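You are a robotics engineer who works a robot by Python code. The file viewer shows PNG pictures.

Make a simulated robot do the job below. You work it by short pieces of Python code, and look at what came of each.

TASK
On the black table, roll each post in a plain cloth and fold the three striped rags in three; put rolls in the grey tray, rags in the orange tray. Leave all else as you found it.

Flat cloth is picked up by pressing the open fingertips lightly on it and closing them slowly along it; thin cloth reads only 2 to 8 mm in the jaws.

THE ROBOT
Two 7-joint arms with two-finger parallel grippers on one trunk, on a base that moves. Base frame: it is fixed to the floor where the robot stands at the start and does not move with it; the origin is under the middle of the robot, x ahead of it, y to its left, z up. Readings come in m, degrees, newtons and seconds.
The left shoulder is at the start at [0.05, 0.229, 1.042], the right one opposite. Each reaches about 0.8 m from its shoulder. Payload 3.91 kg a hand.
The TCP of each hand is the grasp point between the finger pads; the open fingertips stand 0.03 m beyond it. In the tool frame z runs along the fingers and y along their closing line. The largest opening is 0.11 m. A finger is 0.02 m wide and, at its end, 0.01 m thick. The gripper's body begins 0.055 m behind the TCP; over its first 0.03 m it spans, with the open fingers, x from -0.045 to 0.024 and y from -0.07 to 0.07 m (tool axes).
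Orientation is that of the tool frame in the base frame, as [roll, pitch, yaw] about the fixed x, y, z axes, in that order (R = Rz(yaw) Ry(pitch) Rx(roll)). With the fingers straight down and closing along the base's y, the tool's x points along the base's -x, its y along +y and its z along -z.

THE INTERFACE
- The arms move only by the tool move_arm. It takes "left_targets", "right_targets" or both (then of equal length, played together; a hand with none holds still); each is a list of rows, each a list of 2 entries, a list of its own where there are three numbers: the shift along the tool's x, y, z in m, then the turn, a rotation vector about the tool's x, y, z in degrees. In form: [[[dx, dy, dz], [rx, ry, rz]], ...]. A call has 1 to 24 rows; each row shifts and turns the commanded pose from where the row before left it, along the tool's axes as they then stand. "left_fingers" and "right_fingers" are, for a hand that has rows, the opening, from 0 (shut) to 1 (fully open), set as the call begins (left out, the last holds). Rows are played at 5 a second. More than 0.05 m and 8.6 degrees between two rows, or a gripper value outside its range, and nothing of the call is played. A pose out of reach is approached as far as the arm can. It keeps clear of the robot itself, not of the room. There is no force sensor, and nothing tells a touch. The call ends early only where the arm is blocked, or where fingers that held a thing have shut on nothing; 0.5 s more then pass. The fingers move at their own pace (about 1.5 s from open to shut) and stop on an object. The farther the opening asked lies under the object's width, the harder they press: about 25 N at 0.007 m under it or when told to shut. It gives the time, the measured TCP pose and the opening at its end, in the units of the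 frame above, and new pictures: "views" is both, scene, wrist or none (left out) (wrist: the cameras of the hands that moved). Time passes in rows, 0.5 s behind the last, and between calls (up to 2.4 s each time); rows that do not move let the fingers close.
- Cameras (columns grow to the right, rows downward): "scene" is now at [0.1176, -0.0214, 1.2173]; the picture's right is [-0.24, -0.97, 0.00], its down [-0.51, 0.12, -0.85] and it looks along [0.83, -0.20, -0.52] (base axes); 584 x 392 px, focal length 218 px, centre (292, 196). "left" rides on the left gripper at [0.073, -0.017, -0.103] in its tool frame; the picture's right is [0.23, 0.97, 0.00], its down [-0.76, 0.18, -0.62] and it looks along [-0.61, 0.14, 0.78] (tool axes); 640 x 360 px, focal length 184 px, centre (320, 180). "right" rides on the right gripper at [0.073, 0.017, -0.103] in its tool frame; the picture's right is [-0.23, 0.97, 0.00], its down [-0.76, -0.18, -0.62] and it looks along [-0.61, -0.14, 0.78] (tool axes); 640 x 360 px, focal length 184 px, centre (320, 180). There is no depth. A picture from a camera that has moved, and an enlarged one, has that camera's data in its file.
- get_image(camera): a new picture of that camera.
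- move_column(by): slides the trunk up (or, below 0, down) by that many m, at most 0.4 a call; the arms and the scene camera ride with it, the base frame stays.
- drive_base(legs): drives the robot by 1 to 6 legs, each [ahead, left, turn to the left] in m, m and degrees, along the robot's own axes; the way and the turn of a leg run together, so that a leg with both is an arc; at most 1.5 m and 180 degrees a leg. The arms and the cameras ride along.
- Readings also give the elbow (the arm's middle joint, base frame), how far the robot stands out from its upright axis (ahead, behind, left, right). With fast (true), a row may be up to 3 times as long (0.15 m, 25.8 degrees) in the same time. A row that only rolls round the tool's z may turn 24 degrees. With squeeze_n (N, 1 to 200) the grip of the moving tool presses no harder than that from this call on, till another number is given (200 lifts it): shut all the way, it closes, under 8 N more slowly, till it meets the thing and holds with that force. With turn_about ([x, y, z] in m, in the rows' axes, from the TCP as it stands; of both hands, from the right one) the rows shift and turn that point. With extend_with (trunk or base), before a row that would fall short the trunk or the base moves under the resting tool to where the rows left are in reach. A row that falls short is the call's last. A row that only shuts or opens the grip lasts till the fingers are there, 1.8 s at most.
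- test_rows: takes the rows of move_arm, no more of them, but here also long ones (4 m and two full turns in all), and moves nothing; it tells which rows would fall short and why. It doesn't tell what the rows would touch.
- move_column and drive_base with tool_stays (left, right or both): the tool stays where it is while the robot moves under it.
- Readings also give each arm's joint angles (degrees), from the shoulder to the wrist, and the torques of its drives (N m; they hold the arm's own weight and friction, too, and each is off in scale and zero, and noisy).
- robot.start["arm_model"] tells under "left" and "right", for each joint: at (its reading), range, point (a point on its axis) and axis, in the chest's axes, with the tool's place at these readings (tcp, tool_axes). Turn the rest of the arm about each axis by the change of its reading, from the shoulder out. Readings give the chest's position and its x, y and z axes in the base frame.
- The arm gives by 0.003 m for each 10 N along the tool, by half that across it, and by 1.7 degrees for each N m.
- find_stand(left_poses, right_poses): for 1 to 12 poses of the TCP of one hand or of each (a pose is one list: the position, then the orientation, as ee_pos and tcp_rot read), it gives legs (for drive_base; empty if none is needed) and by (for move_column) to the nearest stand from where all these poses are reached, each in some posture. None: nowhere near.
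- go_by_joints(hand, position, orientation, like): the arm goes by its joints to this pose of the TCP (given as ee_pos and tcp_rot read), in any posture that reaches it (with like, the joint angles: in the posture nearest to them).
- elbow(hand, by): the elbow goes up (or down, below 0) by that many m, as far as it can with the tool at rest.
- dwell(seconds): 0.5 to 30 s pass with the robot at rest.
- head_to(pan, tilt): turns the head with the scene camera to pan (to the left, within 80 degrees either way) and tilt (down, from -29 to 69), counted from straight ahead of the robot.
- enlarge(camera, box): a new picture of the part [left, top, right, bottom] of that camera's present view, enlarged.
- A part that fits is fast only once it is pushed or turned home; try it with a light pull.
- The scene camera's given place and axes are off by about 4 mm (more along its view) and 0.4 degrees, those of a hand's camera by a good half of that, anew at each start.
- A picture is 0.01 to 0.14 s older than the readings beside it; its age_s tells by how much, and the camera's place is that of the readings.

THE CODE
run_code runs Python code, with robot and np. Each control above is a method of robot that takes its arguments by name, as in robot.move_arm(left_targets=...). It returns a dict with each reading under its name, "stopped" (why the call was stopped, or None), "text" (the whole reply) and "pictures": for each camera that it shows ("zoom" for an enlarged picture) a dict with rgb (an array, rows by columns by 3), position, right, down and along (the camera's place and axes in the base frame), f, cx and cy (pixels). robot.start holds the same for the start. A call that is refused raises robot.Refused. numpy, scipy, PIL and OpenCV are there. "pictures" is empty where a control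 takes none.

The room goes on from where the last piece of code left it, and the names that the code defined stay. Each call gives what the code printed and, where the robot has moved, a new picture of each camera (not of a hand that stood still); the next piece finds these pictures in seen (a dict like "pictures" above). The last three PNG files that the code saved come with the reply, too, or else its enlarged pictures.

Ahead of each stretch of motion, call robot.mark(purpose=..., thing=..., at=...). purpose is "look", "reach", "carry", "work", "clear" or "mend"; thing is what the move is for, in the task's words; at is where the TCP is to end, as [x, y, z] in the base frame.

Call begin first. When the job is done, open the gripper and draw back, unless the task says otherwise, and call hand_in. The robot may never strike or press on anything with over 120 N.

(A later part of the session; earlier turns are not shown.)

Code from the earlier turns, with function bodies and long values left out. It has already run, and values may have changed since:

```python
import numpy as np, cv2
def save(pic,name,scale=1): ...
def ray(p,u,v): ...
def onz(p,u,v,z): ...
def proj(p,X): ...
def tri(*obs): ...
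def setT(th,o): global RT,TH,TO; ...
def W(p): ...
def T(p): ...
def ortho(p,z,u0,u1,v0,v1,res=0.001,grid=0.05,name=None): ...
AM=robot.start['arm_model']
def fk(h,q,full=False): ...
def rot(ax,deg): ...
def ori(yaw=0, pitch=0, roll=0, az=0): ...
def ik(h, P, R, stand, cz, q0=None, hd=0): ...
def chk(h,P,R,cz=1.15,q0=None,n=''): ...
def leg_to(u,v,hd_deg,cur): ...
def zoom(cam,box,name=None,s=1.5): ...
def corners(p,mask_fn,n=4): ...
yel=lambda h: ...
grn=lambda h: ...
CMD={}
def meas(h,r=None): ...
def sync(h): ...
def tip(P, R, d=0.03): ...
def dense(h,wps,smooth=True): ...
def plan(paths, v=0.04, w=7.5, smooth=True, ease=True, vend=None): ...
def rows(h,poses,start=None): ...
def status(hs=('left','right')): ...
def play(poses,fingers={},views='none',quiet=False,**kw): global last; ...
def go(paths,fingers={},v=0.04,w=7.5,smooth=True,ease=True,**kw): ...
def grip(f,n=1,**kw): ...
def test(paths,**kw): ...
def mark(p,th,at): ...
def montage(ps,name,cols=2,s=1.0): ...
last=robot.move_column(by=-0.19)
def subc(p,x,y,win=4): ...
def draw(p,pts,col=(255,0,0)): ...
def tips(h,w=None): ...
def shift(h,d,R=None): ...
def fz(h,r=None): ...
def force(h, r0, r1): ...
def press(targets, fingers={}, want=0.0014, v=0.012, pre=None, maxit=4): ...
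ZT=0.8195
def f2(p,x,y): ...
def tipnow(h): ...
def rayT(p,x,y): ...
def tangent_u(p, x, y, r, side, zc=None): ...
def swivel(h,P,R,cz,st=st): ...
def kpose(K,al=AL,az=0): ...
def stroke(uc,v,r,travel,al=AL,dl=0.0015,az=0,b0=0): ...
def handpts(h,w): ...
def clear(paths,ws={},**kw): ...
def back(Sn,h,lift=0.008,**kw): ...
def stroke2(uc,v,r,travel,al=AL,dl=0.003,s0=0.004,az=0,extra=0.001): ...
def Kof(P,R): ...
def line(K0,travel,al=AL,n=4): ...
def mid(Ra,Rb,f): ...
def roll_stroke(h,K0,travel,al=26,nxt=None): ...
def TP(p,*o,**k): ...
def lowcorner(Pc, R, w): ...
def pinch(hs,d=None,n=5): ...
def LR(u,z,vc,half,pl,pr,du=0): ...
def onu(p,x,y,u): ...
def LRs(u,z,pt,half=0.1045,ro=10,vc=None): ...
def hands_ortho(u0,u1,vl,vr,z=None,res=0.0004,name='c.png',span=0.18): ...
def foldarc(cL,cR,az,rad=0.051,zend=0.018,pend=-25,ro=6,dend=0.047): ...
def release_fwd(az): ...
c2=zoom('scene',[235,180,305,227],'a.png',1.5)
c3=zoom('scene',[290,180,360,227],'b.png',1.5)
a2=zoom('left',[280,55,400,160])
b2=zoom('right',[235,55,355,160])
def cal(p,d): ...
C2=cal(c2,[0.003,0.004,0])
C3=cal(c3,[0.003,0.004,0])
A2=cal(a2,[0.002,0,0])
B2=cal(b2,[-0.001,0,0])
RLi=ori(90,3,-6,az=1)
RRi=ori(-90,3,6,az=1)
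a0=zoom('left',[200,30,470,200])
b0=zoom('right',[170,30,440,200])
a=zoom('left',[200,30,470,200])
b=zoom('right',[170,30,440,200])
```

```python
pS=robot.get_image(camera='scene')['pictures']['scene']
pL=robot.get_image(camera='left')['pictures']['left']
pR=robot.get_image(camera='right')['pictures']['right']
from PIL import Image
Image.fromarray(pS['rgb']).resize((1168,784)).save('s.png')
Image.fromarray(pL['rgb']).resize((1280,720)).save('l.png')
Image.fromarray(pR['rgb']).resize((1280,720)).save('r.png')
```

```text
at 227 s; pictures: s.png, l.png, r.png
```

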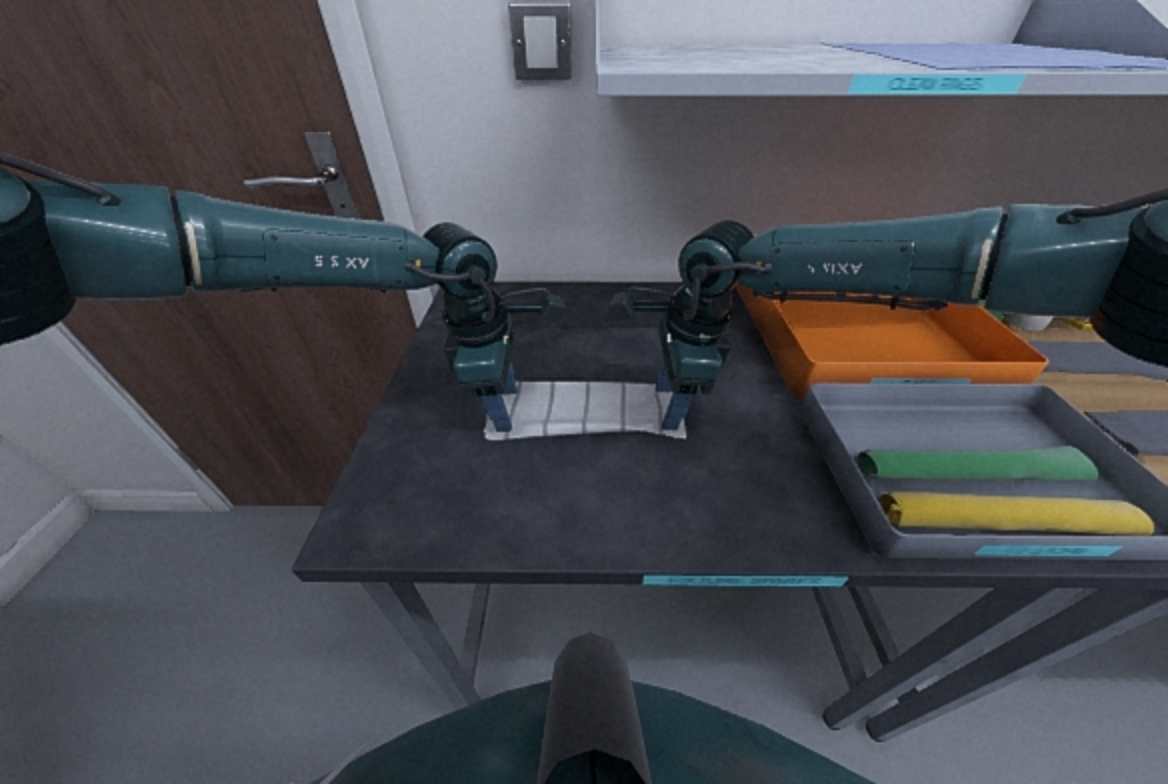

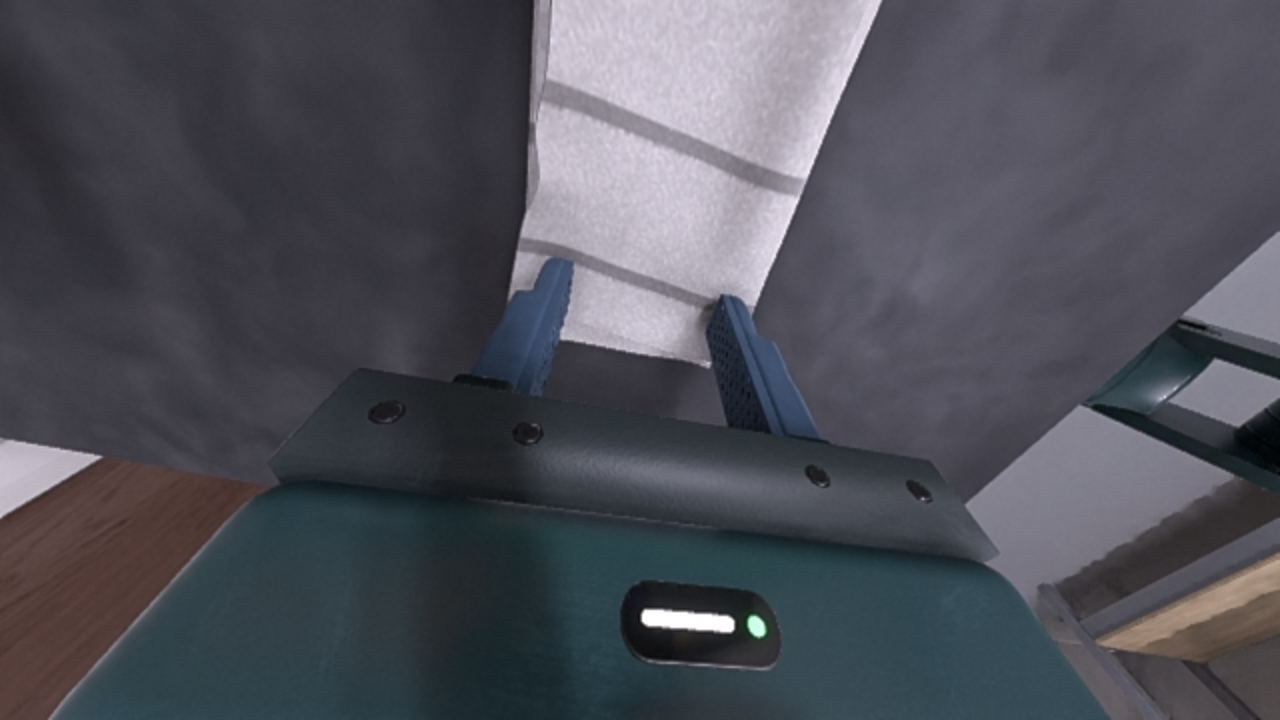

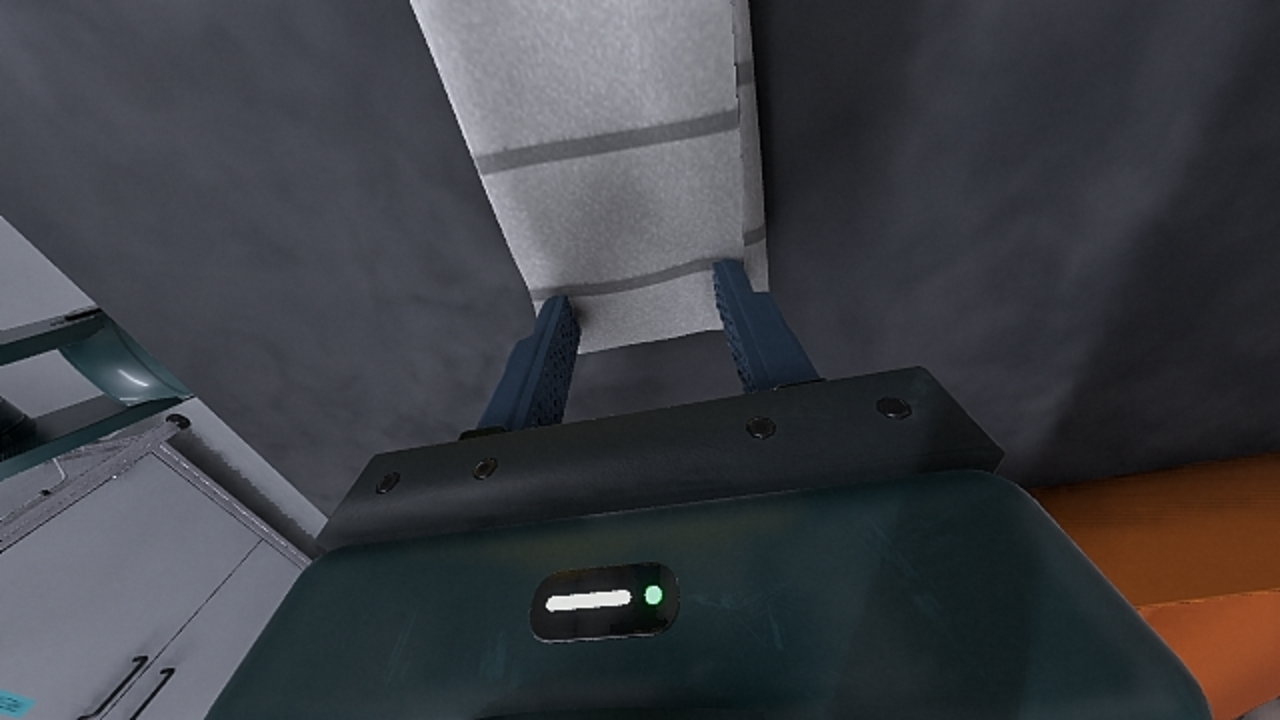

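```python
import os
P0=robot.start['pictures']
print(P0.keys())
save(P0['left'],'l.png',2); save(P0['right'],'r.png',2)
print(len(os.listdir('pics')), sorted(os.listdir('pics'))[:10])
```

```text
dict_keys(['scene', 'right', 'left'])
822 ['000_left.json', '000_left.png', '000_right.json', '000_right.png', '000_scene.json', '000_scene.png', '001_left.json', '001_left.png', '001_right.json', '001_right.png']
at 227 s; pictures: l.png, r.png
```

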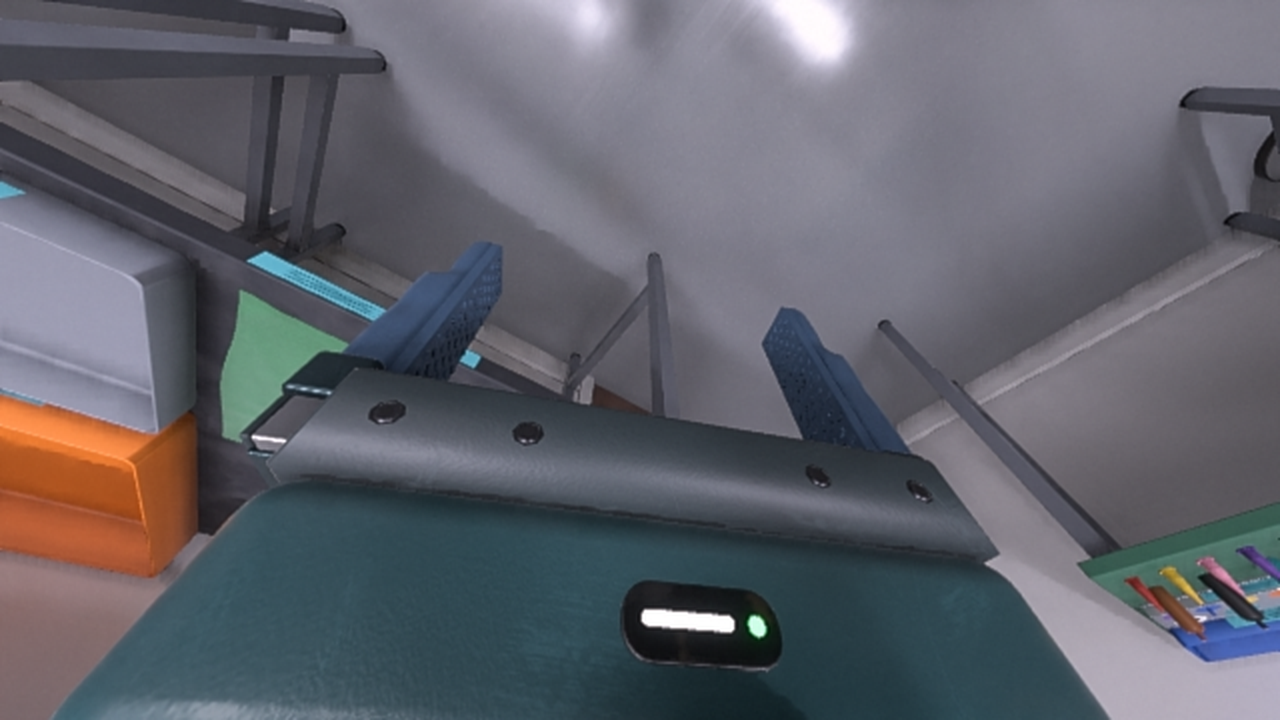

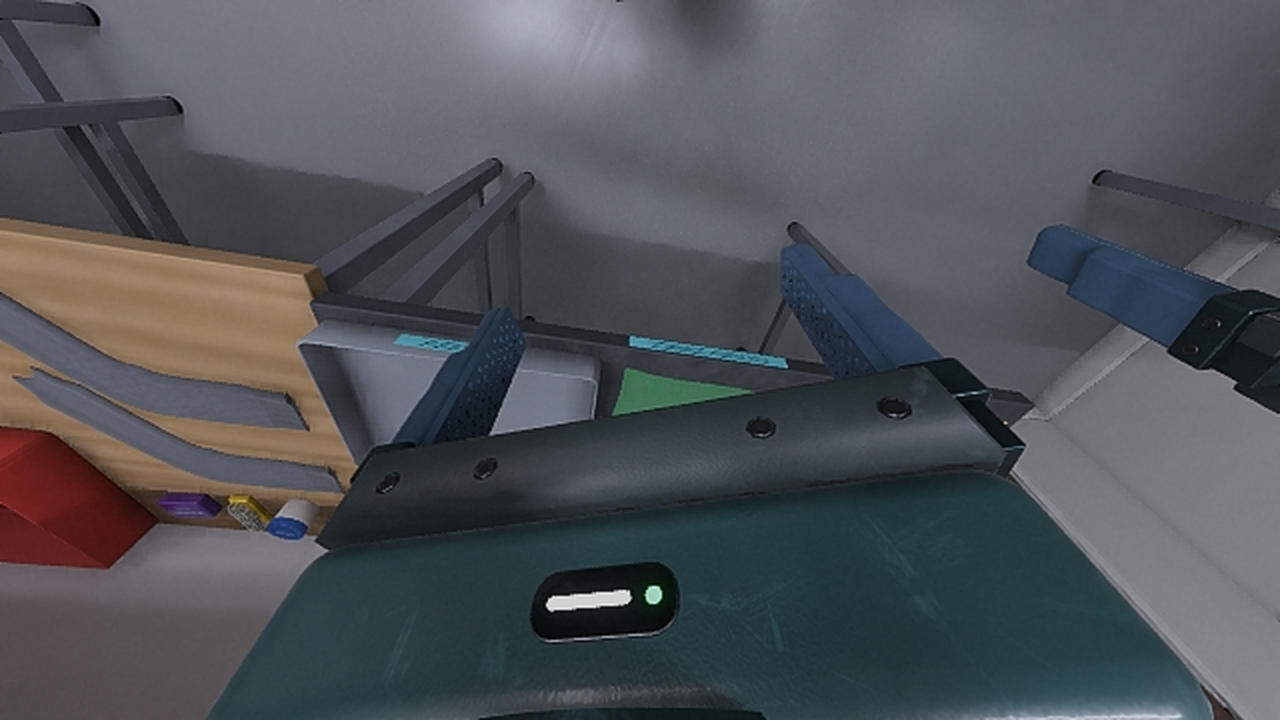

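```python
hands_ortho(0.14,0.32,-0.168,-0.39,z=ZT+0.004)
zS=zoom('scene',[230,170,360,240],'a.png',1.5)
ortho(zS,ZT+0.004,0.14,0.33,-0.45,-0.11,res=0.0004,grid=0.02,name='b.png')
for base in(-0.22,-0.24):
  for u,pt in((0.50,22),(0.50,28),(0.49,22)):
    R=ori(180,pt,-3); q,e,el=ik('left',tip([u,-0.73+0.1,0.826],R),R,(base,-0.73),1.06,q0=[90,24,-110,60,-70,60,-120]); print(base,u,pt,np.round(q),round(e,1),np.round(el,2))
print(AM['left']['range'])
```

```text
-0.22 0.5 22 [  95.    1. -121.   29.  -68.   58.   28.] 0.0 [ 0.14 -0.51  1.07]
-0.22 0.5 28 [  99.    6. -127.   44.  -72.   48.   39.] 0.0 [ 0.14 -0.49  1.1 ]
-0.22 0.49 22 [  97.    4. -124.   38.  -67.   56.   32.] 0.0 [ 0.14 -0.5   1.09]
-0.24 0.5 22 [  89.   -8. -119.    8.  -64.   63.   16.] 7.3 [ 0.11 -0.56  1.04]
-0.24 0.5 28 [  94.    1. -122.   30.  -71.   52.   30.] 0.0 [ 0.12 -0.51  1.07]
-0.24 0.49 22 [  90.   -4. -116.   15.  -70.   62.   20.] 0.0 [ 0.12 -0.54  1.05]
[[-66.0, 170.0], [-23.0, 147.0], [-147.0, 147.0], [2.0, 144.0], [-164.0, 164.0], [-115.0, 115.0], [-172.0, 172.0]]
at 227 s; pictures: c.png, a.png, b.png
```

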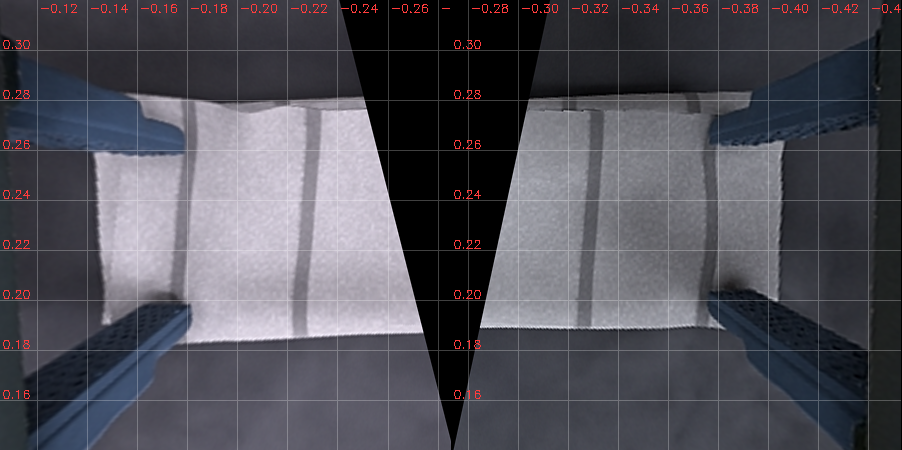

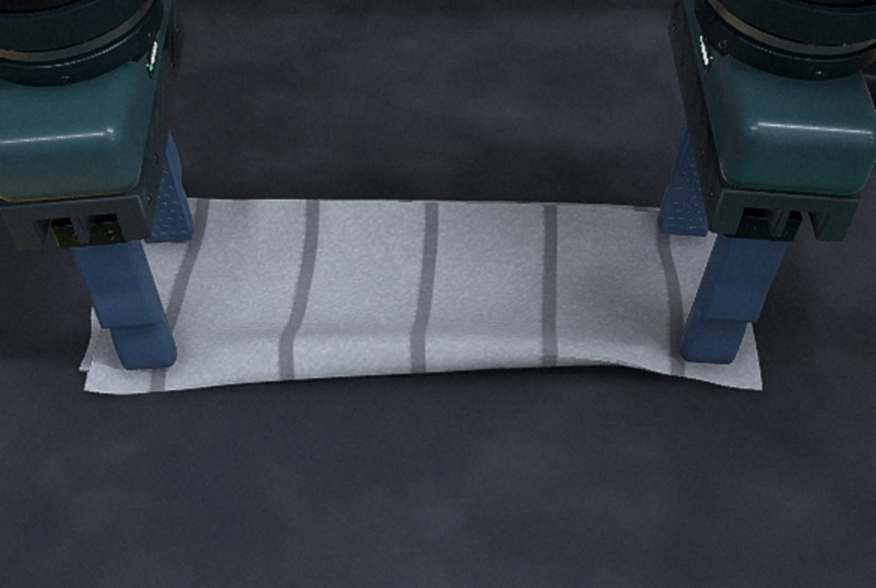

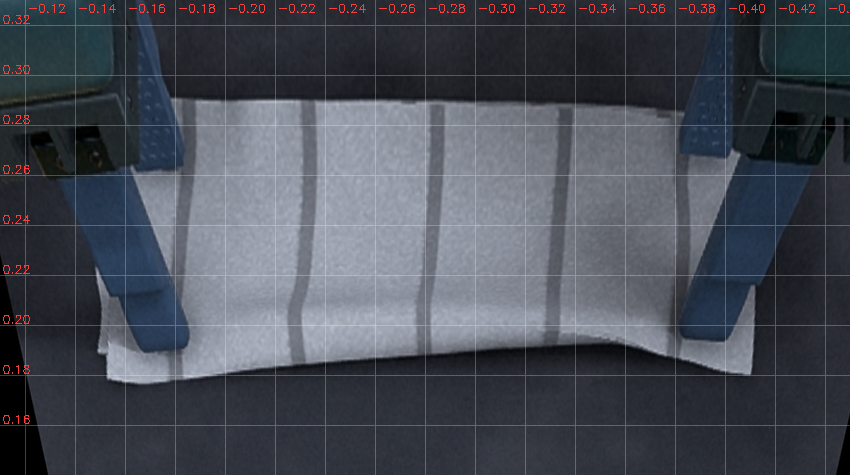

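```python
RG=ori(180,22,0)
gL=np.array([0.231,-0.178,0.845]); gR=np.array([0.234,-0.378,0.845])
paths={}
for h,g in(('left',gL),('right',gR)):
    t0=tipnow(h); R0_=CMD[h][1]
    paths[h]=[(tip(t0+[0,0,0.018],R0_),R0_),(tip((t0+g)/2*[1,1,0]+[0,0,0.858],mid(R0_,RG,0.5)),mid(R0_,RG,0.5)),(tip(g,RG),RG)]
clear(paths,v=0.02); test(paths,v=0.02)
p2={h:paths[h]+[(tip(np.r_[g[0],g[1]+s*0.022,0.83],RG),RG)] for h,g,s in(('left',gL,-1),('right',gR,1))}
clear(p2,ws={'left':0.005,'right':0.005},v=0.02); test(p2,v=0.02)
```

```text
left lowest tip 0.833 body 0.907 highest under shelf None max u 0.298
right lowest tip 0.832 body 0.907 highest under shelf 1.047 max u 0.300
rows 15 hand gap 0.039
15 rows: every row is in reach
left lowest tip 0.826 body 0.892 highest under shelf None max u 0.298
right lowest tip 0.826 body 0.892 highest under shelf 1.047 max u 0.299
rows 16 hand gap 0.016
16 rows: every row is in reach
at 227 s; pictures: scene
```

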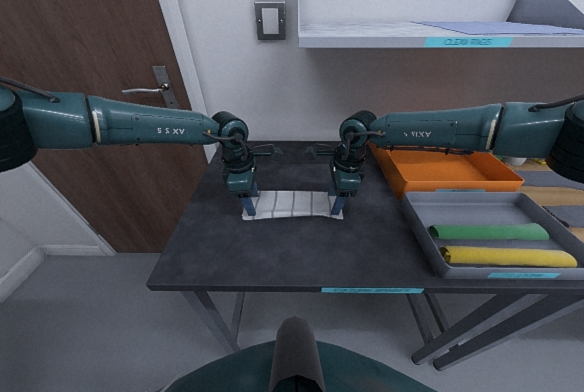

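```python
mark('reach','folded grey striped rag',[0.22,-0.28,0.853])
go(paths,v=0.02,views='both')
pL=last['pictures']['left'];pR=last['pictures']['right']
zS=zoom('scene',[230,170,360,240],'a.png',1.5)
ortho(pL,ZT+0.004,0.14,0.32,-0.28,-0.10,res=0.0004,grid=0.02,name='t1.png');ortho(pR,ZT+0.004,0.14,0.32,-0.46,-0.28,res=0.0004,grid=0.02,name='t2.png')
montage([np.array(Image.open(n)) for n in('t1.png','t2.png')],'c.png',cols=2); os.remove('t1.png'); os.remove('t2.png')
```

```text
left tcp [ 0.2196 -0.1786  0.8733] err mm [-0.1 -0.6  0.5] deg [0.4 0.1 0.1] w 0.0575 q [113, 22, -126, 98, -95, 55, 77] elb [0.02 0.05 1.18]
right tcp [ 0.2229 -0.3788  0.8733] err mm [ 0.1 -0.8  0.5] deg [-0.3 -0.2 -0. ] w 0.0583 q [110, 24, -122, 98, -98, 58, 77] elb [ 0.02 -0.62  1.17]
t 230.9 chest z 1.0829 stopped None
at 231 s; pictures: scene, right, left, a.png, c.png
```

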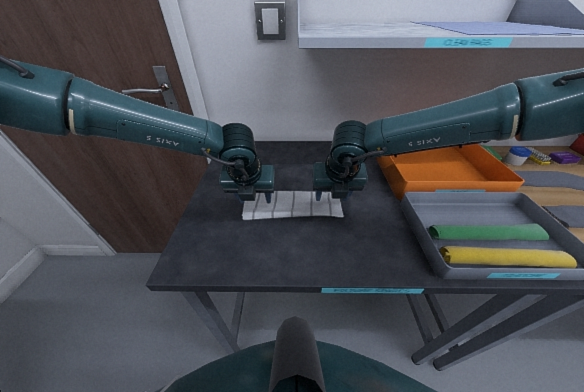

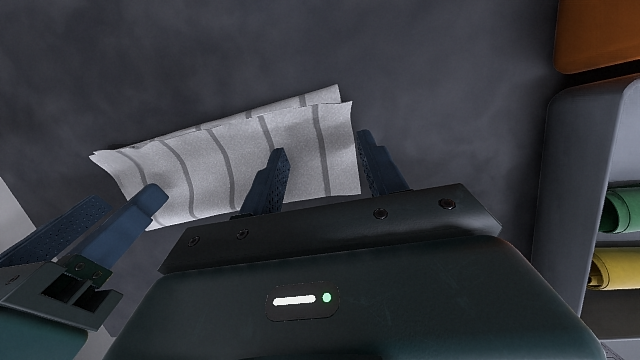

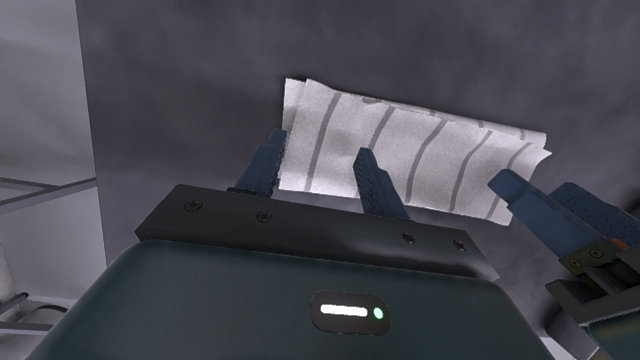

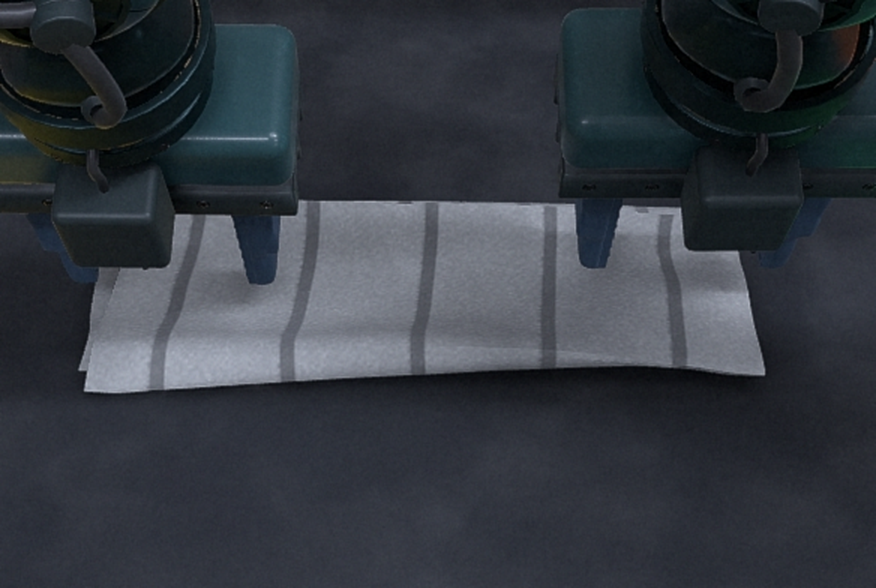

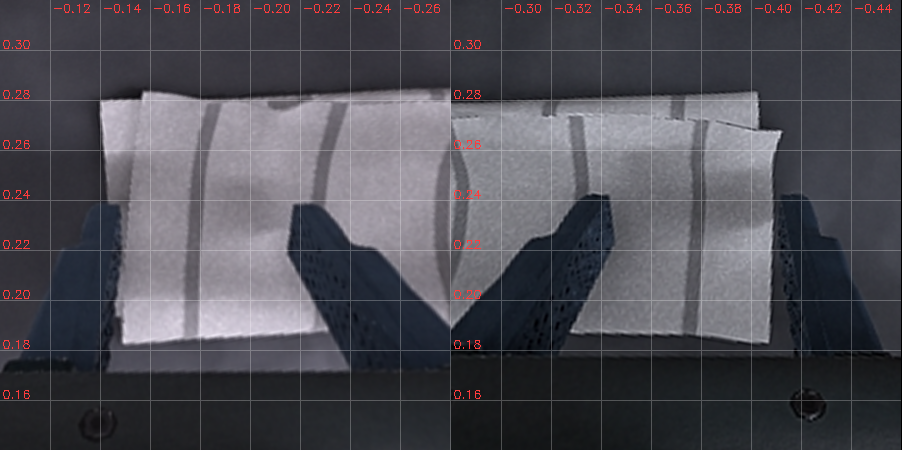

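```python
press({'left':([0.232,-0.180,0.8238],RG),'right':([0.234,-0.375,0.8223],RG)},fingers={'left':0.046,'right':0.046},want=0.0022,v=0.006)
status()
pL=robot.get_image(camera='left')['pictures']['left'];pR=robot.get_image(camera='right')['pictures']['right']
zl=zoom('left',[220,60,440,220]);zr=zoom('right',[200,60,420,220]);montage([zl,zr],'c.png',cols=2)
```

```text
{'left': (np.float64(2.7), [-0.5, 0.2, -2.8], 0.8265), 'right': (np.float64(1.9), [-1.3, 0.5, -3.1], 0.8242)}
left tcp [ 0.2202 -0.1806  0.8543] err mm [-0.5 -0.6  2.7] deg [ 0.5 -0.1  0.2] w 0.0465 q [110, 22, -127, 98, -98, 54, 79] elb [0.02 0.05 1.17]
right tcp [ 0.2228 -0.3756  0.852 ] err mm [ 0.1 -0.6  1.9] deg [ 0.2 -0.3 -0. ] w 0.0462 q [107, 23, -123, 98, -101, 56, 79] elb [ 0.03 -0.62  1.16]
t 232.2 chest z 1.083 stopped None
at 232 s; pictures: scene, right, left, c.png
```

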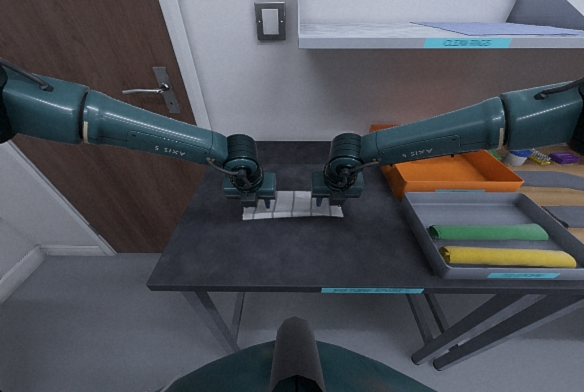

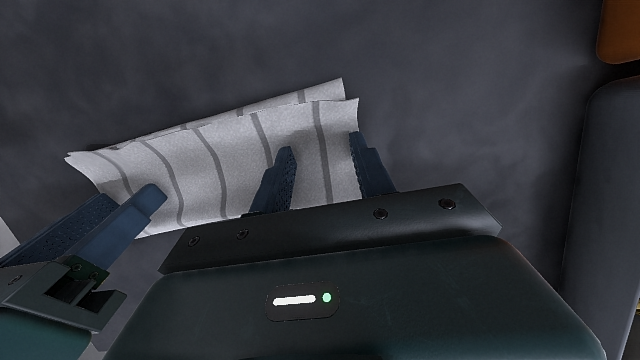

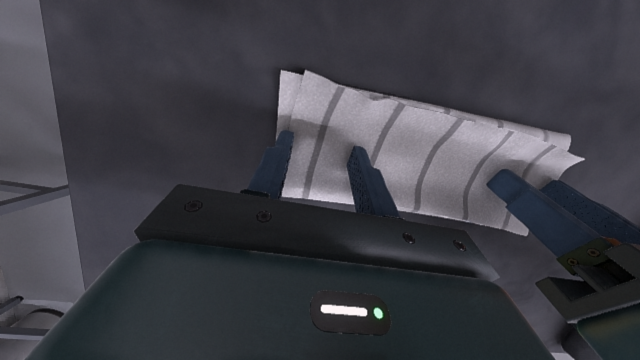

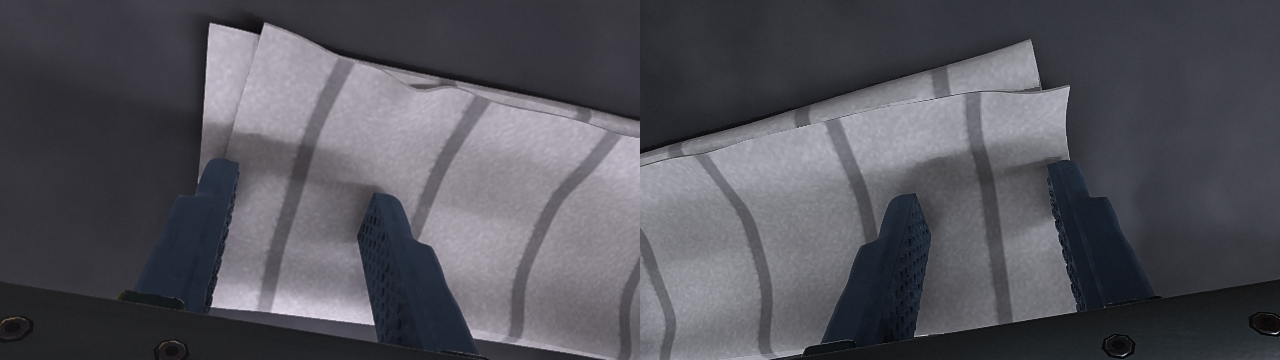

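```python
seq=[0.007,0.014,0.018,0.018,0.018,0.018]
play({'left':[shift('left',[0,-s,0]) for s in seq],'right':[shift('right',[0,s,0]) for s in seq]},{'left':0,'right':0},squeeze_n=7.9)
pL=robot.get_image(camera='left')['pictures']['left'];pR=robot.get_image(camera='right')['pictures']['right']
zl=zoom('left',[220,60,440,220]);zr=zoom('right',[200,60,420,220]);montage([zl,zr],'c.png',cols=2)
zS=zoom('scene',[230,170,360,240],'a.png',1.5)
```

```text
left tcp [ 0.2204 -0.1983  0.8543] err mm [-0.3 -0.3  2.7] deg [0.6 0.  0.3] w 0.0195 q [110, 19, -126, 96, -97, 55, 80] elb [0.03 0.03 1.17]
right tcp [ 0.223  -0.3572  0.8517] err mm [ 0.2 -0.2  1.6] deg [-0.1 -0.2 -0.4] w 0.019 q [106, 20, -122, 96, -100, 58, 81] elb [ 0.03 -0.6   1.16]
t 234.5 chest z 1.0829 stopped None
at 235 s; pictures: scene, right, left, c.png, a.png
```

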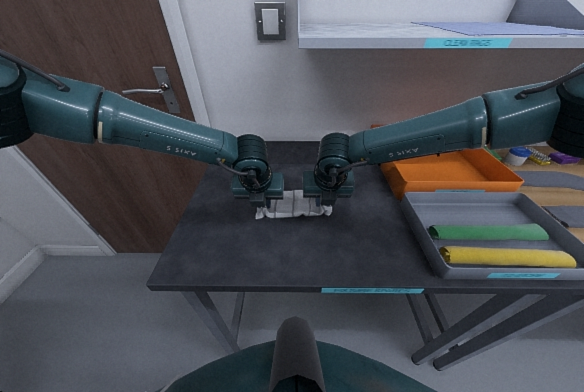

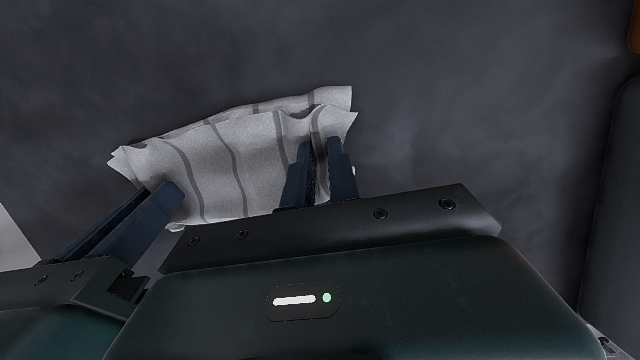

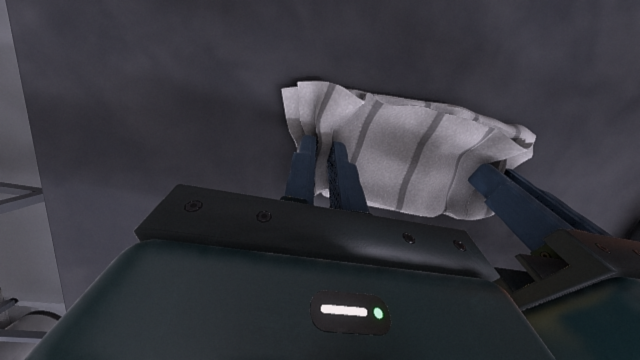

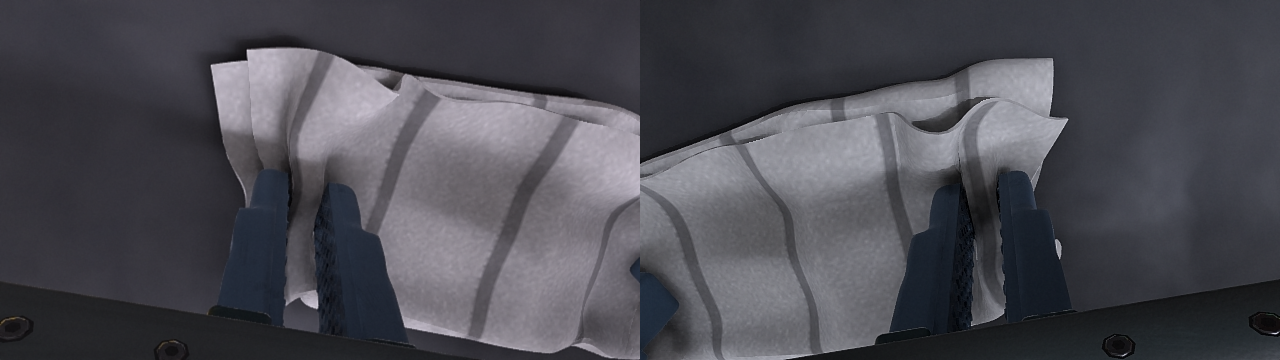

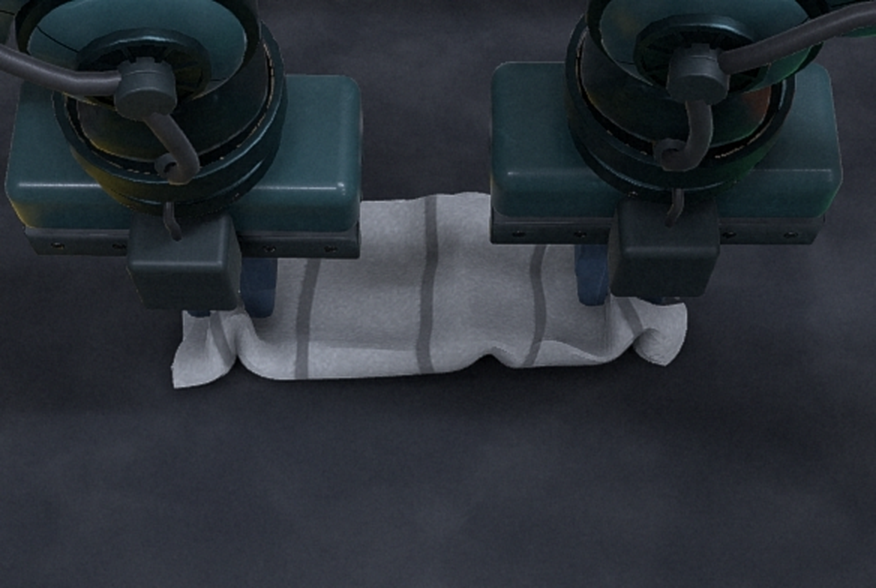

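```python
play({h:[shift(h,[0,0,0])]*3 for h in CMD},{'left':0,'right':0},squeeze_n=25)
zl=zoom('left',[220,60,440,220]);zr=zoom('right',[200,60,420,220]);montage([zl,zr],'c.png',cols=2)
```

```text
left tcp [ 0.2204 -0.1996  0.8541] err mm [-0.3 -1.6  2.5] deg [ 0.3 -0.1  0.1] w 0.0097 q [110, 19, -126, 96, -98, 54, 80] elb [0.03 0.03 1.17]
right tcp [ 0.2231 -0.3572  0.8519] err mm [ 0.3 -0.2  1.8] deg [-0.1 -0.3 -0.3] w 0.0095 q [106, 20, -122, 96, -100, 58, 81] elb [ 0.03 -0.6   1.16]
t 236.0 chest z 1.0829 stopped None
at 236 s; pictures: scene, c.png
```

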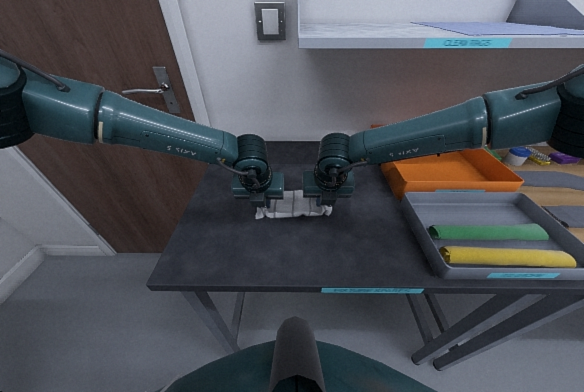

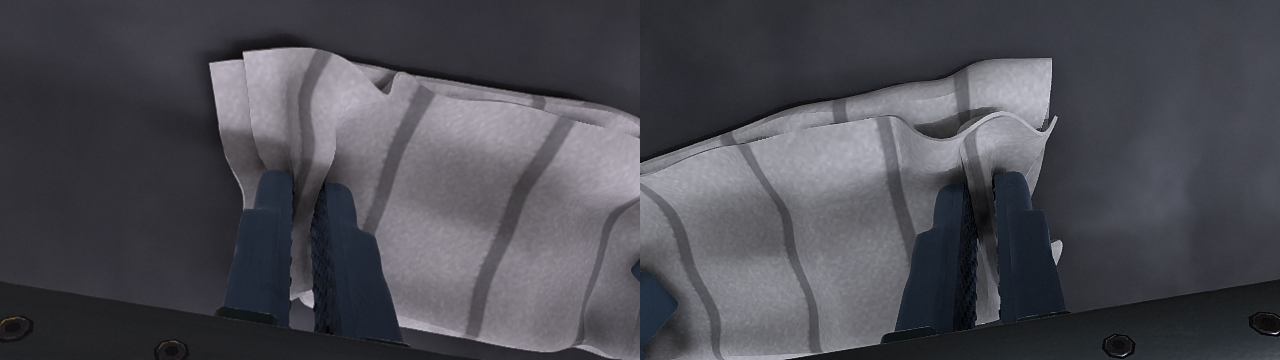

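```python
def G2(u,z,pt,vc,half,du=0):
    R=ori(180,pt,0)
    return (tip([u+du,vc+half,z],R),R),(tip([u-du,vc-half,z],R),R)
def P2(L): return {'left':[a for a,b in L],'right':[b for a,b in L]}
mark('carry','folded grey striped rag',[0.485,-0.73,0.853])
paths=P2([G2(0.231,0.86,23,-0.278,0.080),G2(0.21,0.935,30,-0.28,0.081)])
clear(paths)
go(paths,v=0.025,views='both')
zS=zoom('scene',[220,140,370,240],'a.png',1.5)
```

```text
left lowest tip 0.840 body 0.905 highest under shelf None max u 0.277
right lowest tip 0.840 body 0.904 highest under shelf 1.041 max u 0.278
rows 4 hand gap 0.020
left tcp [ 0.1947 -0.1998  0.9614] err mm [-0.3 -0.8  0.4] deg [0.2 0.1 0.1] w 0.0097 q [123, 24, -121, 108, -97, 61, 85] elb [-0.01  0.06  1.23]
right tcp [ 0.1951 -0.3613  0.9623] err mm [ 0.1 -0.3  1.3] deg [-0.2 -0.2 -0.3] w 0.0092 q [121, 25, -118, 109, -99, 64, 86] elb [-0.   -0.63  1.22]
t 237.8 chest z 1.0831 stopped None
at 238 s; pictures: scene, right, left, a.png
```

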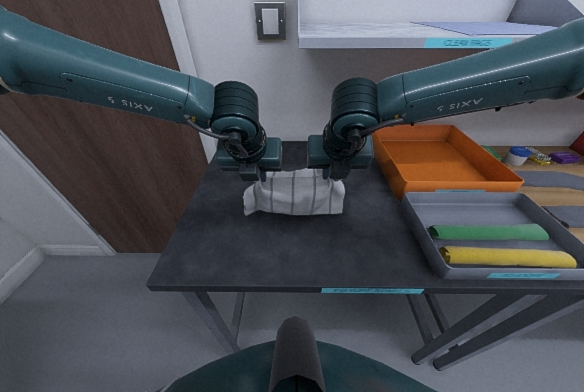

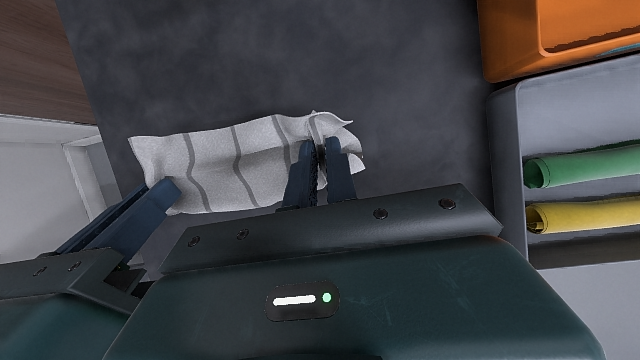

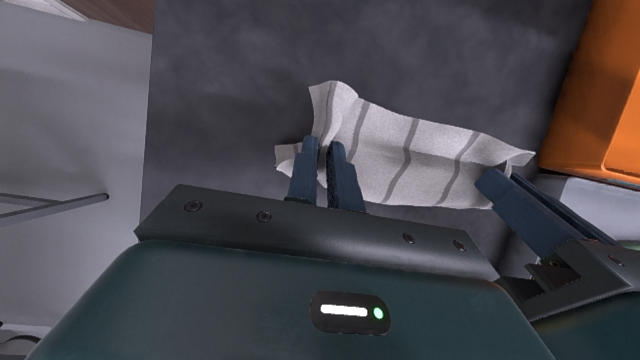

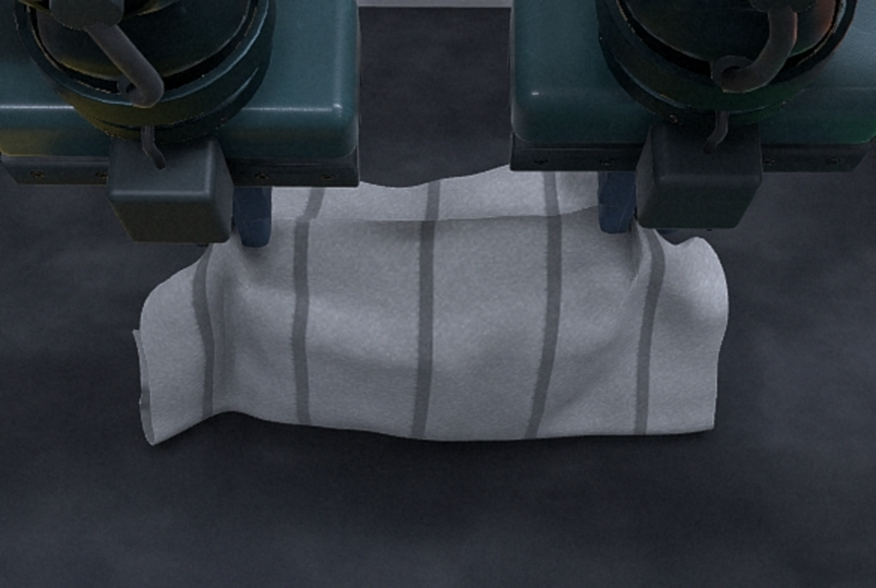

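```python
pS=robot.get_image(camera='scene')['pictures']['scene']
zl=zoom('left',[250,60,550,230],'l.png',1.8);zr=zoom('right',[110,80,390,240],'r.png',1.8)
zS=zoom('scene',[230,155,360,225],'a.png',1.8)
print(zl['rgb'].shape,zr['rgb'].shape,zS['rgb'].shape)
for p in (zl,zr,zS): print(T(p['position']))
```

```text
(360, 640, 3) (360, 640, 3) (392, 584, 3)
[ 0.206  -0.1826  1.0856]
[ 0.2071 -0.3779  1.0859]
[-0.1936 -0.2814  1.2418]
at 238 s; pictures: l.png, r.png, a.png
```

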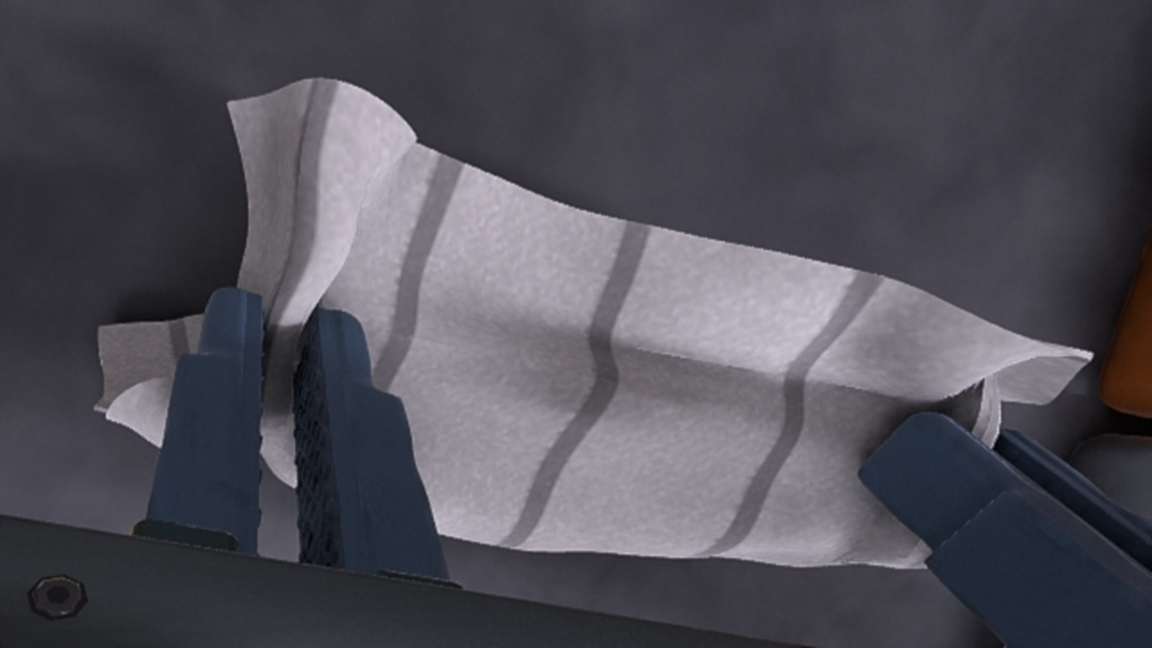

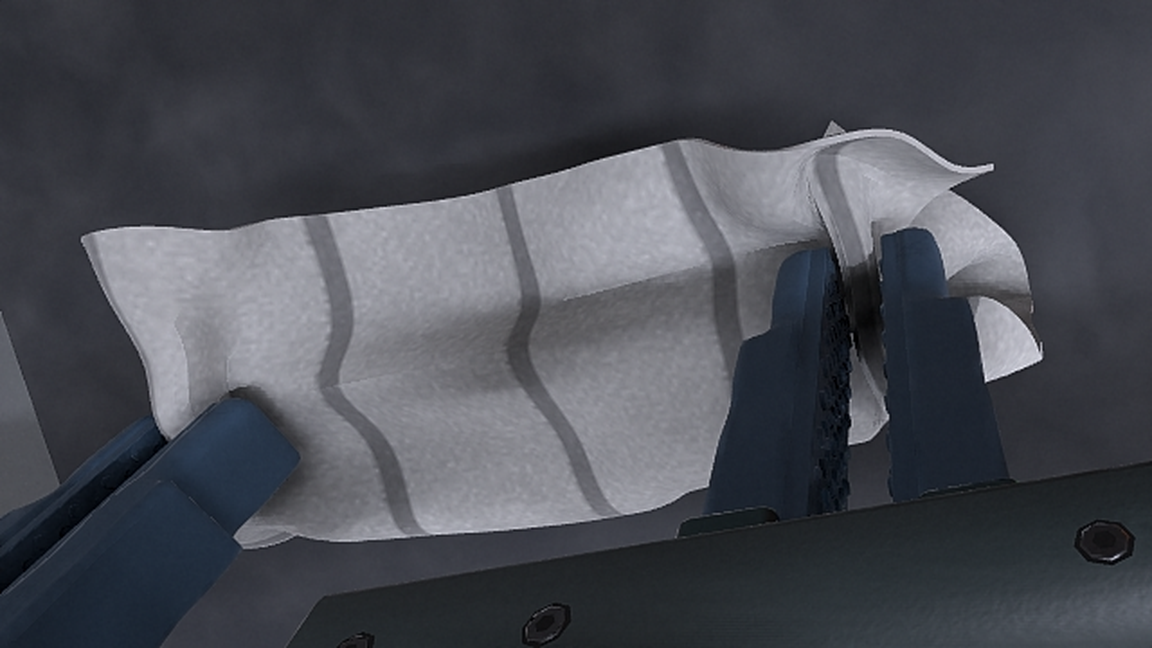

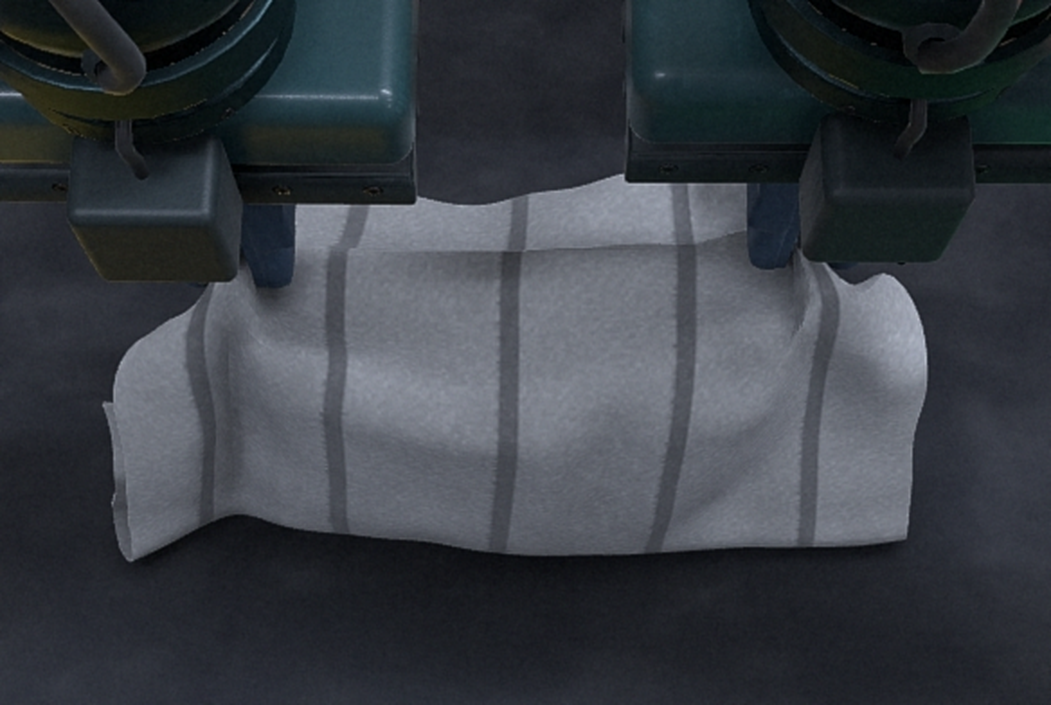

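```python
def tr(*o,s=1.8):
    X,e=tri(*[(p,x/s,y/s) for p,x,y in o]); return np.round(T(X),3),e
print('A',tr((zl,100,325),(zS,105,403)))
print('B',tr((zl,97,408),(zS,113,495)))
print('C',tr((zl,107,412),(zS,130,560)))
print('R near',tr((zr,1042,355),(zS,907,540)))
print('far corner L',tr((zl,228,102),(zr,82,237)))
print('far corner R',tr((zl,1092,355),(zr,994,167)))
print('mid far edge',tr((zl,637,222),(zr,505,187)))
print('mid near silhouette',tr((zl,515,546),(zr,425,535)), tr((zl,715,553),(zr,610,515)))
print('mid bottom', [np.round(T(onz(zS,498/1.8,552/1.8,z)),3) for z in (0.825,0.845,0.865,0.885,0.9)])
print('near',tr((zl,715,553),(zS,498,552)),tr((zr,610,515),(zS,498,552)))
print('R far low',[np.round(T(onz(zr,835/1.8,122/1.8,z)),3) for z in (0.825,0.845,0.865,0.885,0.9)])
```

```text
A (array([ 0.206, -0.157,  0.88 ]), [0.0007, 0.0007])
B (array([ 0.181, -0.16 ,  0.865]), [0.0023, 0.0023])
C (array([ 0.177, -0.161,  0.84 ]), [0.003, 0.003])
R near (array([ 0.18 , -0.404,  0.848]), [0.0001, 0.0001])
far corner L (array([ 0.259, -0.181,  0.925]), [0.0013, 0.0013])
far corner R (array([ 0.236, -0.39 ,  0.939]), [0.0094, 0.0094])
mid far edge (array([ 0.253, -0.283,  0.917]), [0.0031, 0.0031])
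mid near silhouette (array([ 0.177, -0.26 ,  0.943]), [0.0004, 0.0004]) (array([ 0.18 , -0.304,  0.947]), [0.0039, 0.0039])
mid bottom [array([ 0.195, -0.278,  0.825]), array([ 0.177, -0.278,  0.845]), array([ 0.158, -0.278,  0.865]), array([ 0.139, -0.279,  0.885]), array([ 0.125, -0.279,  0.9  ])]
near (array([ 0.16 , -0.303,  0.902]), [0.036, 0.036]) (array([ 0.157, -0.272,  0.872]), [0.0076, 0.0076])
R far low [array([ 0.268, -0.352,  0.825]), array([ 0.263, -0.354,  0.845]), array([ 0.259, -0.356,  0.865]), array([ 0.254, -0.358,  0.885]), array([ 0.251, -0.36 ,  0.9  ])]
at 238 s; pictures: none, as the robot has not moved
```

```python
paths=P2([G2(0.18,0.992,45,-0.28,0.081)])
clear(paths); test(paths)
go(paths,v=0.03)
cur=last['robot x, y, heading']
leg=leg_to(-0.222,-0.73,0,cur); print(leg)
last=robot.drive_base(legs=[leg])
print(last['stopped'],last['robot x, y, heading'],T(np.r_[last['robot x, y, heading'][:2],0]),T(last['chest position']))
for h in CMD: sync(h)
status()
pS=last['pictures']['scene']; save(pS,'s.png',2)
```

```text
left lowest tip 0.940 body 0.992 highest under shelf None max u 0.221
right lowest tip 0.940 body 0.992 highest under shelf None max u 0.221
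rows 4 hand gap 0.022
4 rows: every row is in reach
left tcp [ 0.1582 -0.2007  1.0138] err mm [-0.6 -1.7  0.6] deg [0.4 0.1 0.2] w 0.0097 q [133, 25, -120, 123, -110, 65, 102] elb [-0.04  0.07  1.27]
right tcp [ 0.1588 -0.361   1.014 ] err mm [-0.   0.   0.8] deg [ 0.1 -0.2 -0.3] w 0.0092 q [130, 27, -117, 123, -111, 69, 102] elb [-0.03 -0.64  1.26]
t 239.5 chest z 1.0816 stopped None
[0.0835038743601817, -0.45041501312542165, -0.20000000000000284]
stopped in leg 1: the robot was blocked (the scanner: something stands in the base's way); the commanded pose is now the measured one [0.2674, -0.3016, -22.7] [-0.2252 -0.6936  0.    ] [-0.2286 -0.6954  1.0818]
left tcp [ 0.237  -0.6137  1.0133] err mm [0. 0. 0.] deg [0. 0. 0.] w 0.0097 q [133, 25, -120, 123, -110, 65, 102] elb [ 0.04 -0.35  1.27]
right tcp [ 0.2377 -0.7743  1.0136] err mm [0. 0. 0.] deg [0. 0. 0.] w 0.0092 q [130, 27, -117, 123, -111, 69, 102] elb [ 0.05 -1.05  1.26]
t 247.9 chest z 1.0818 stopped stopped in leg 1: the robot was blocked (the scanner: something stands in the base's way); the commanded pose is now the measured one
at 248 s; pictures: scene, right, left, s.png
```

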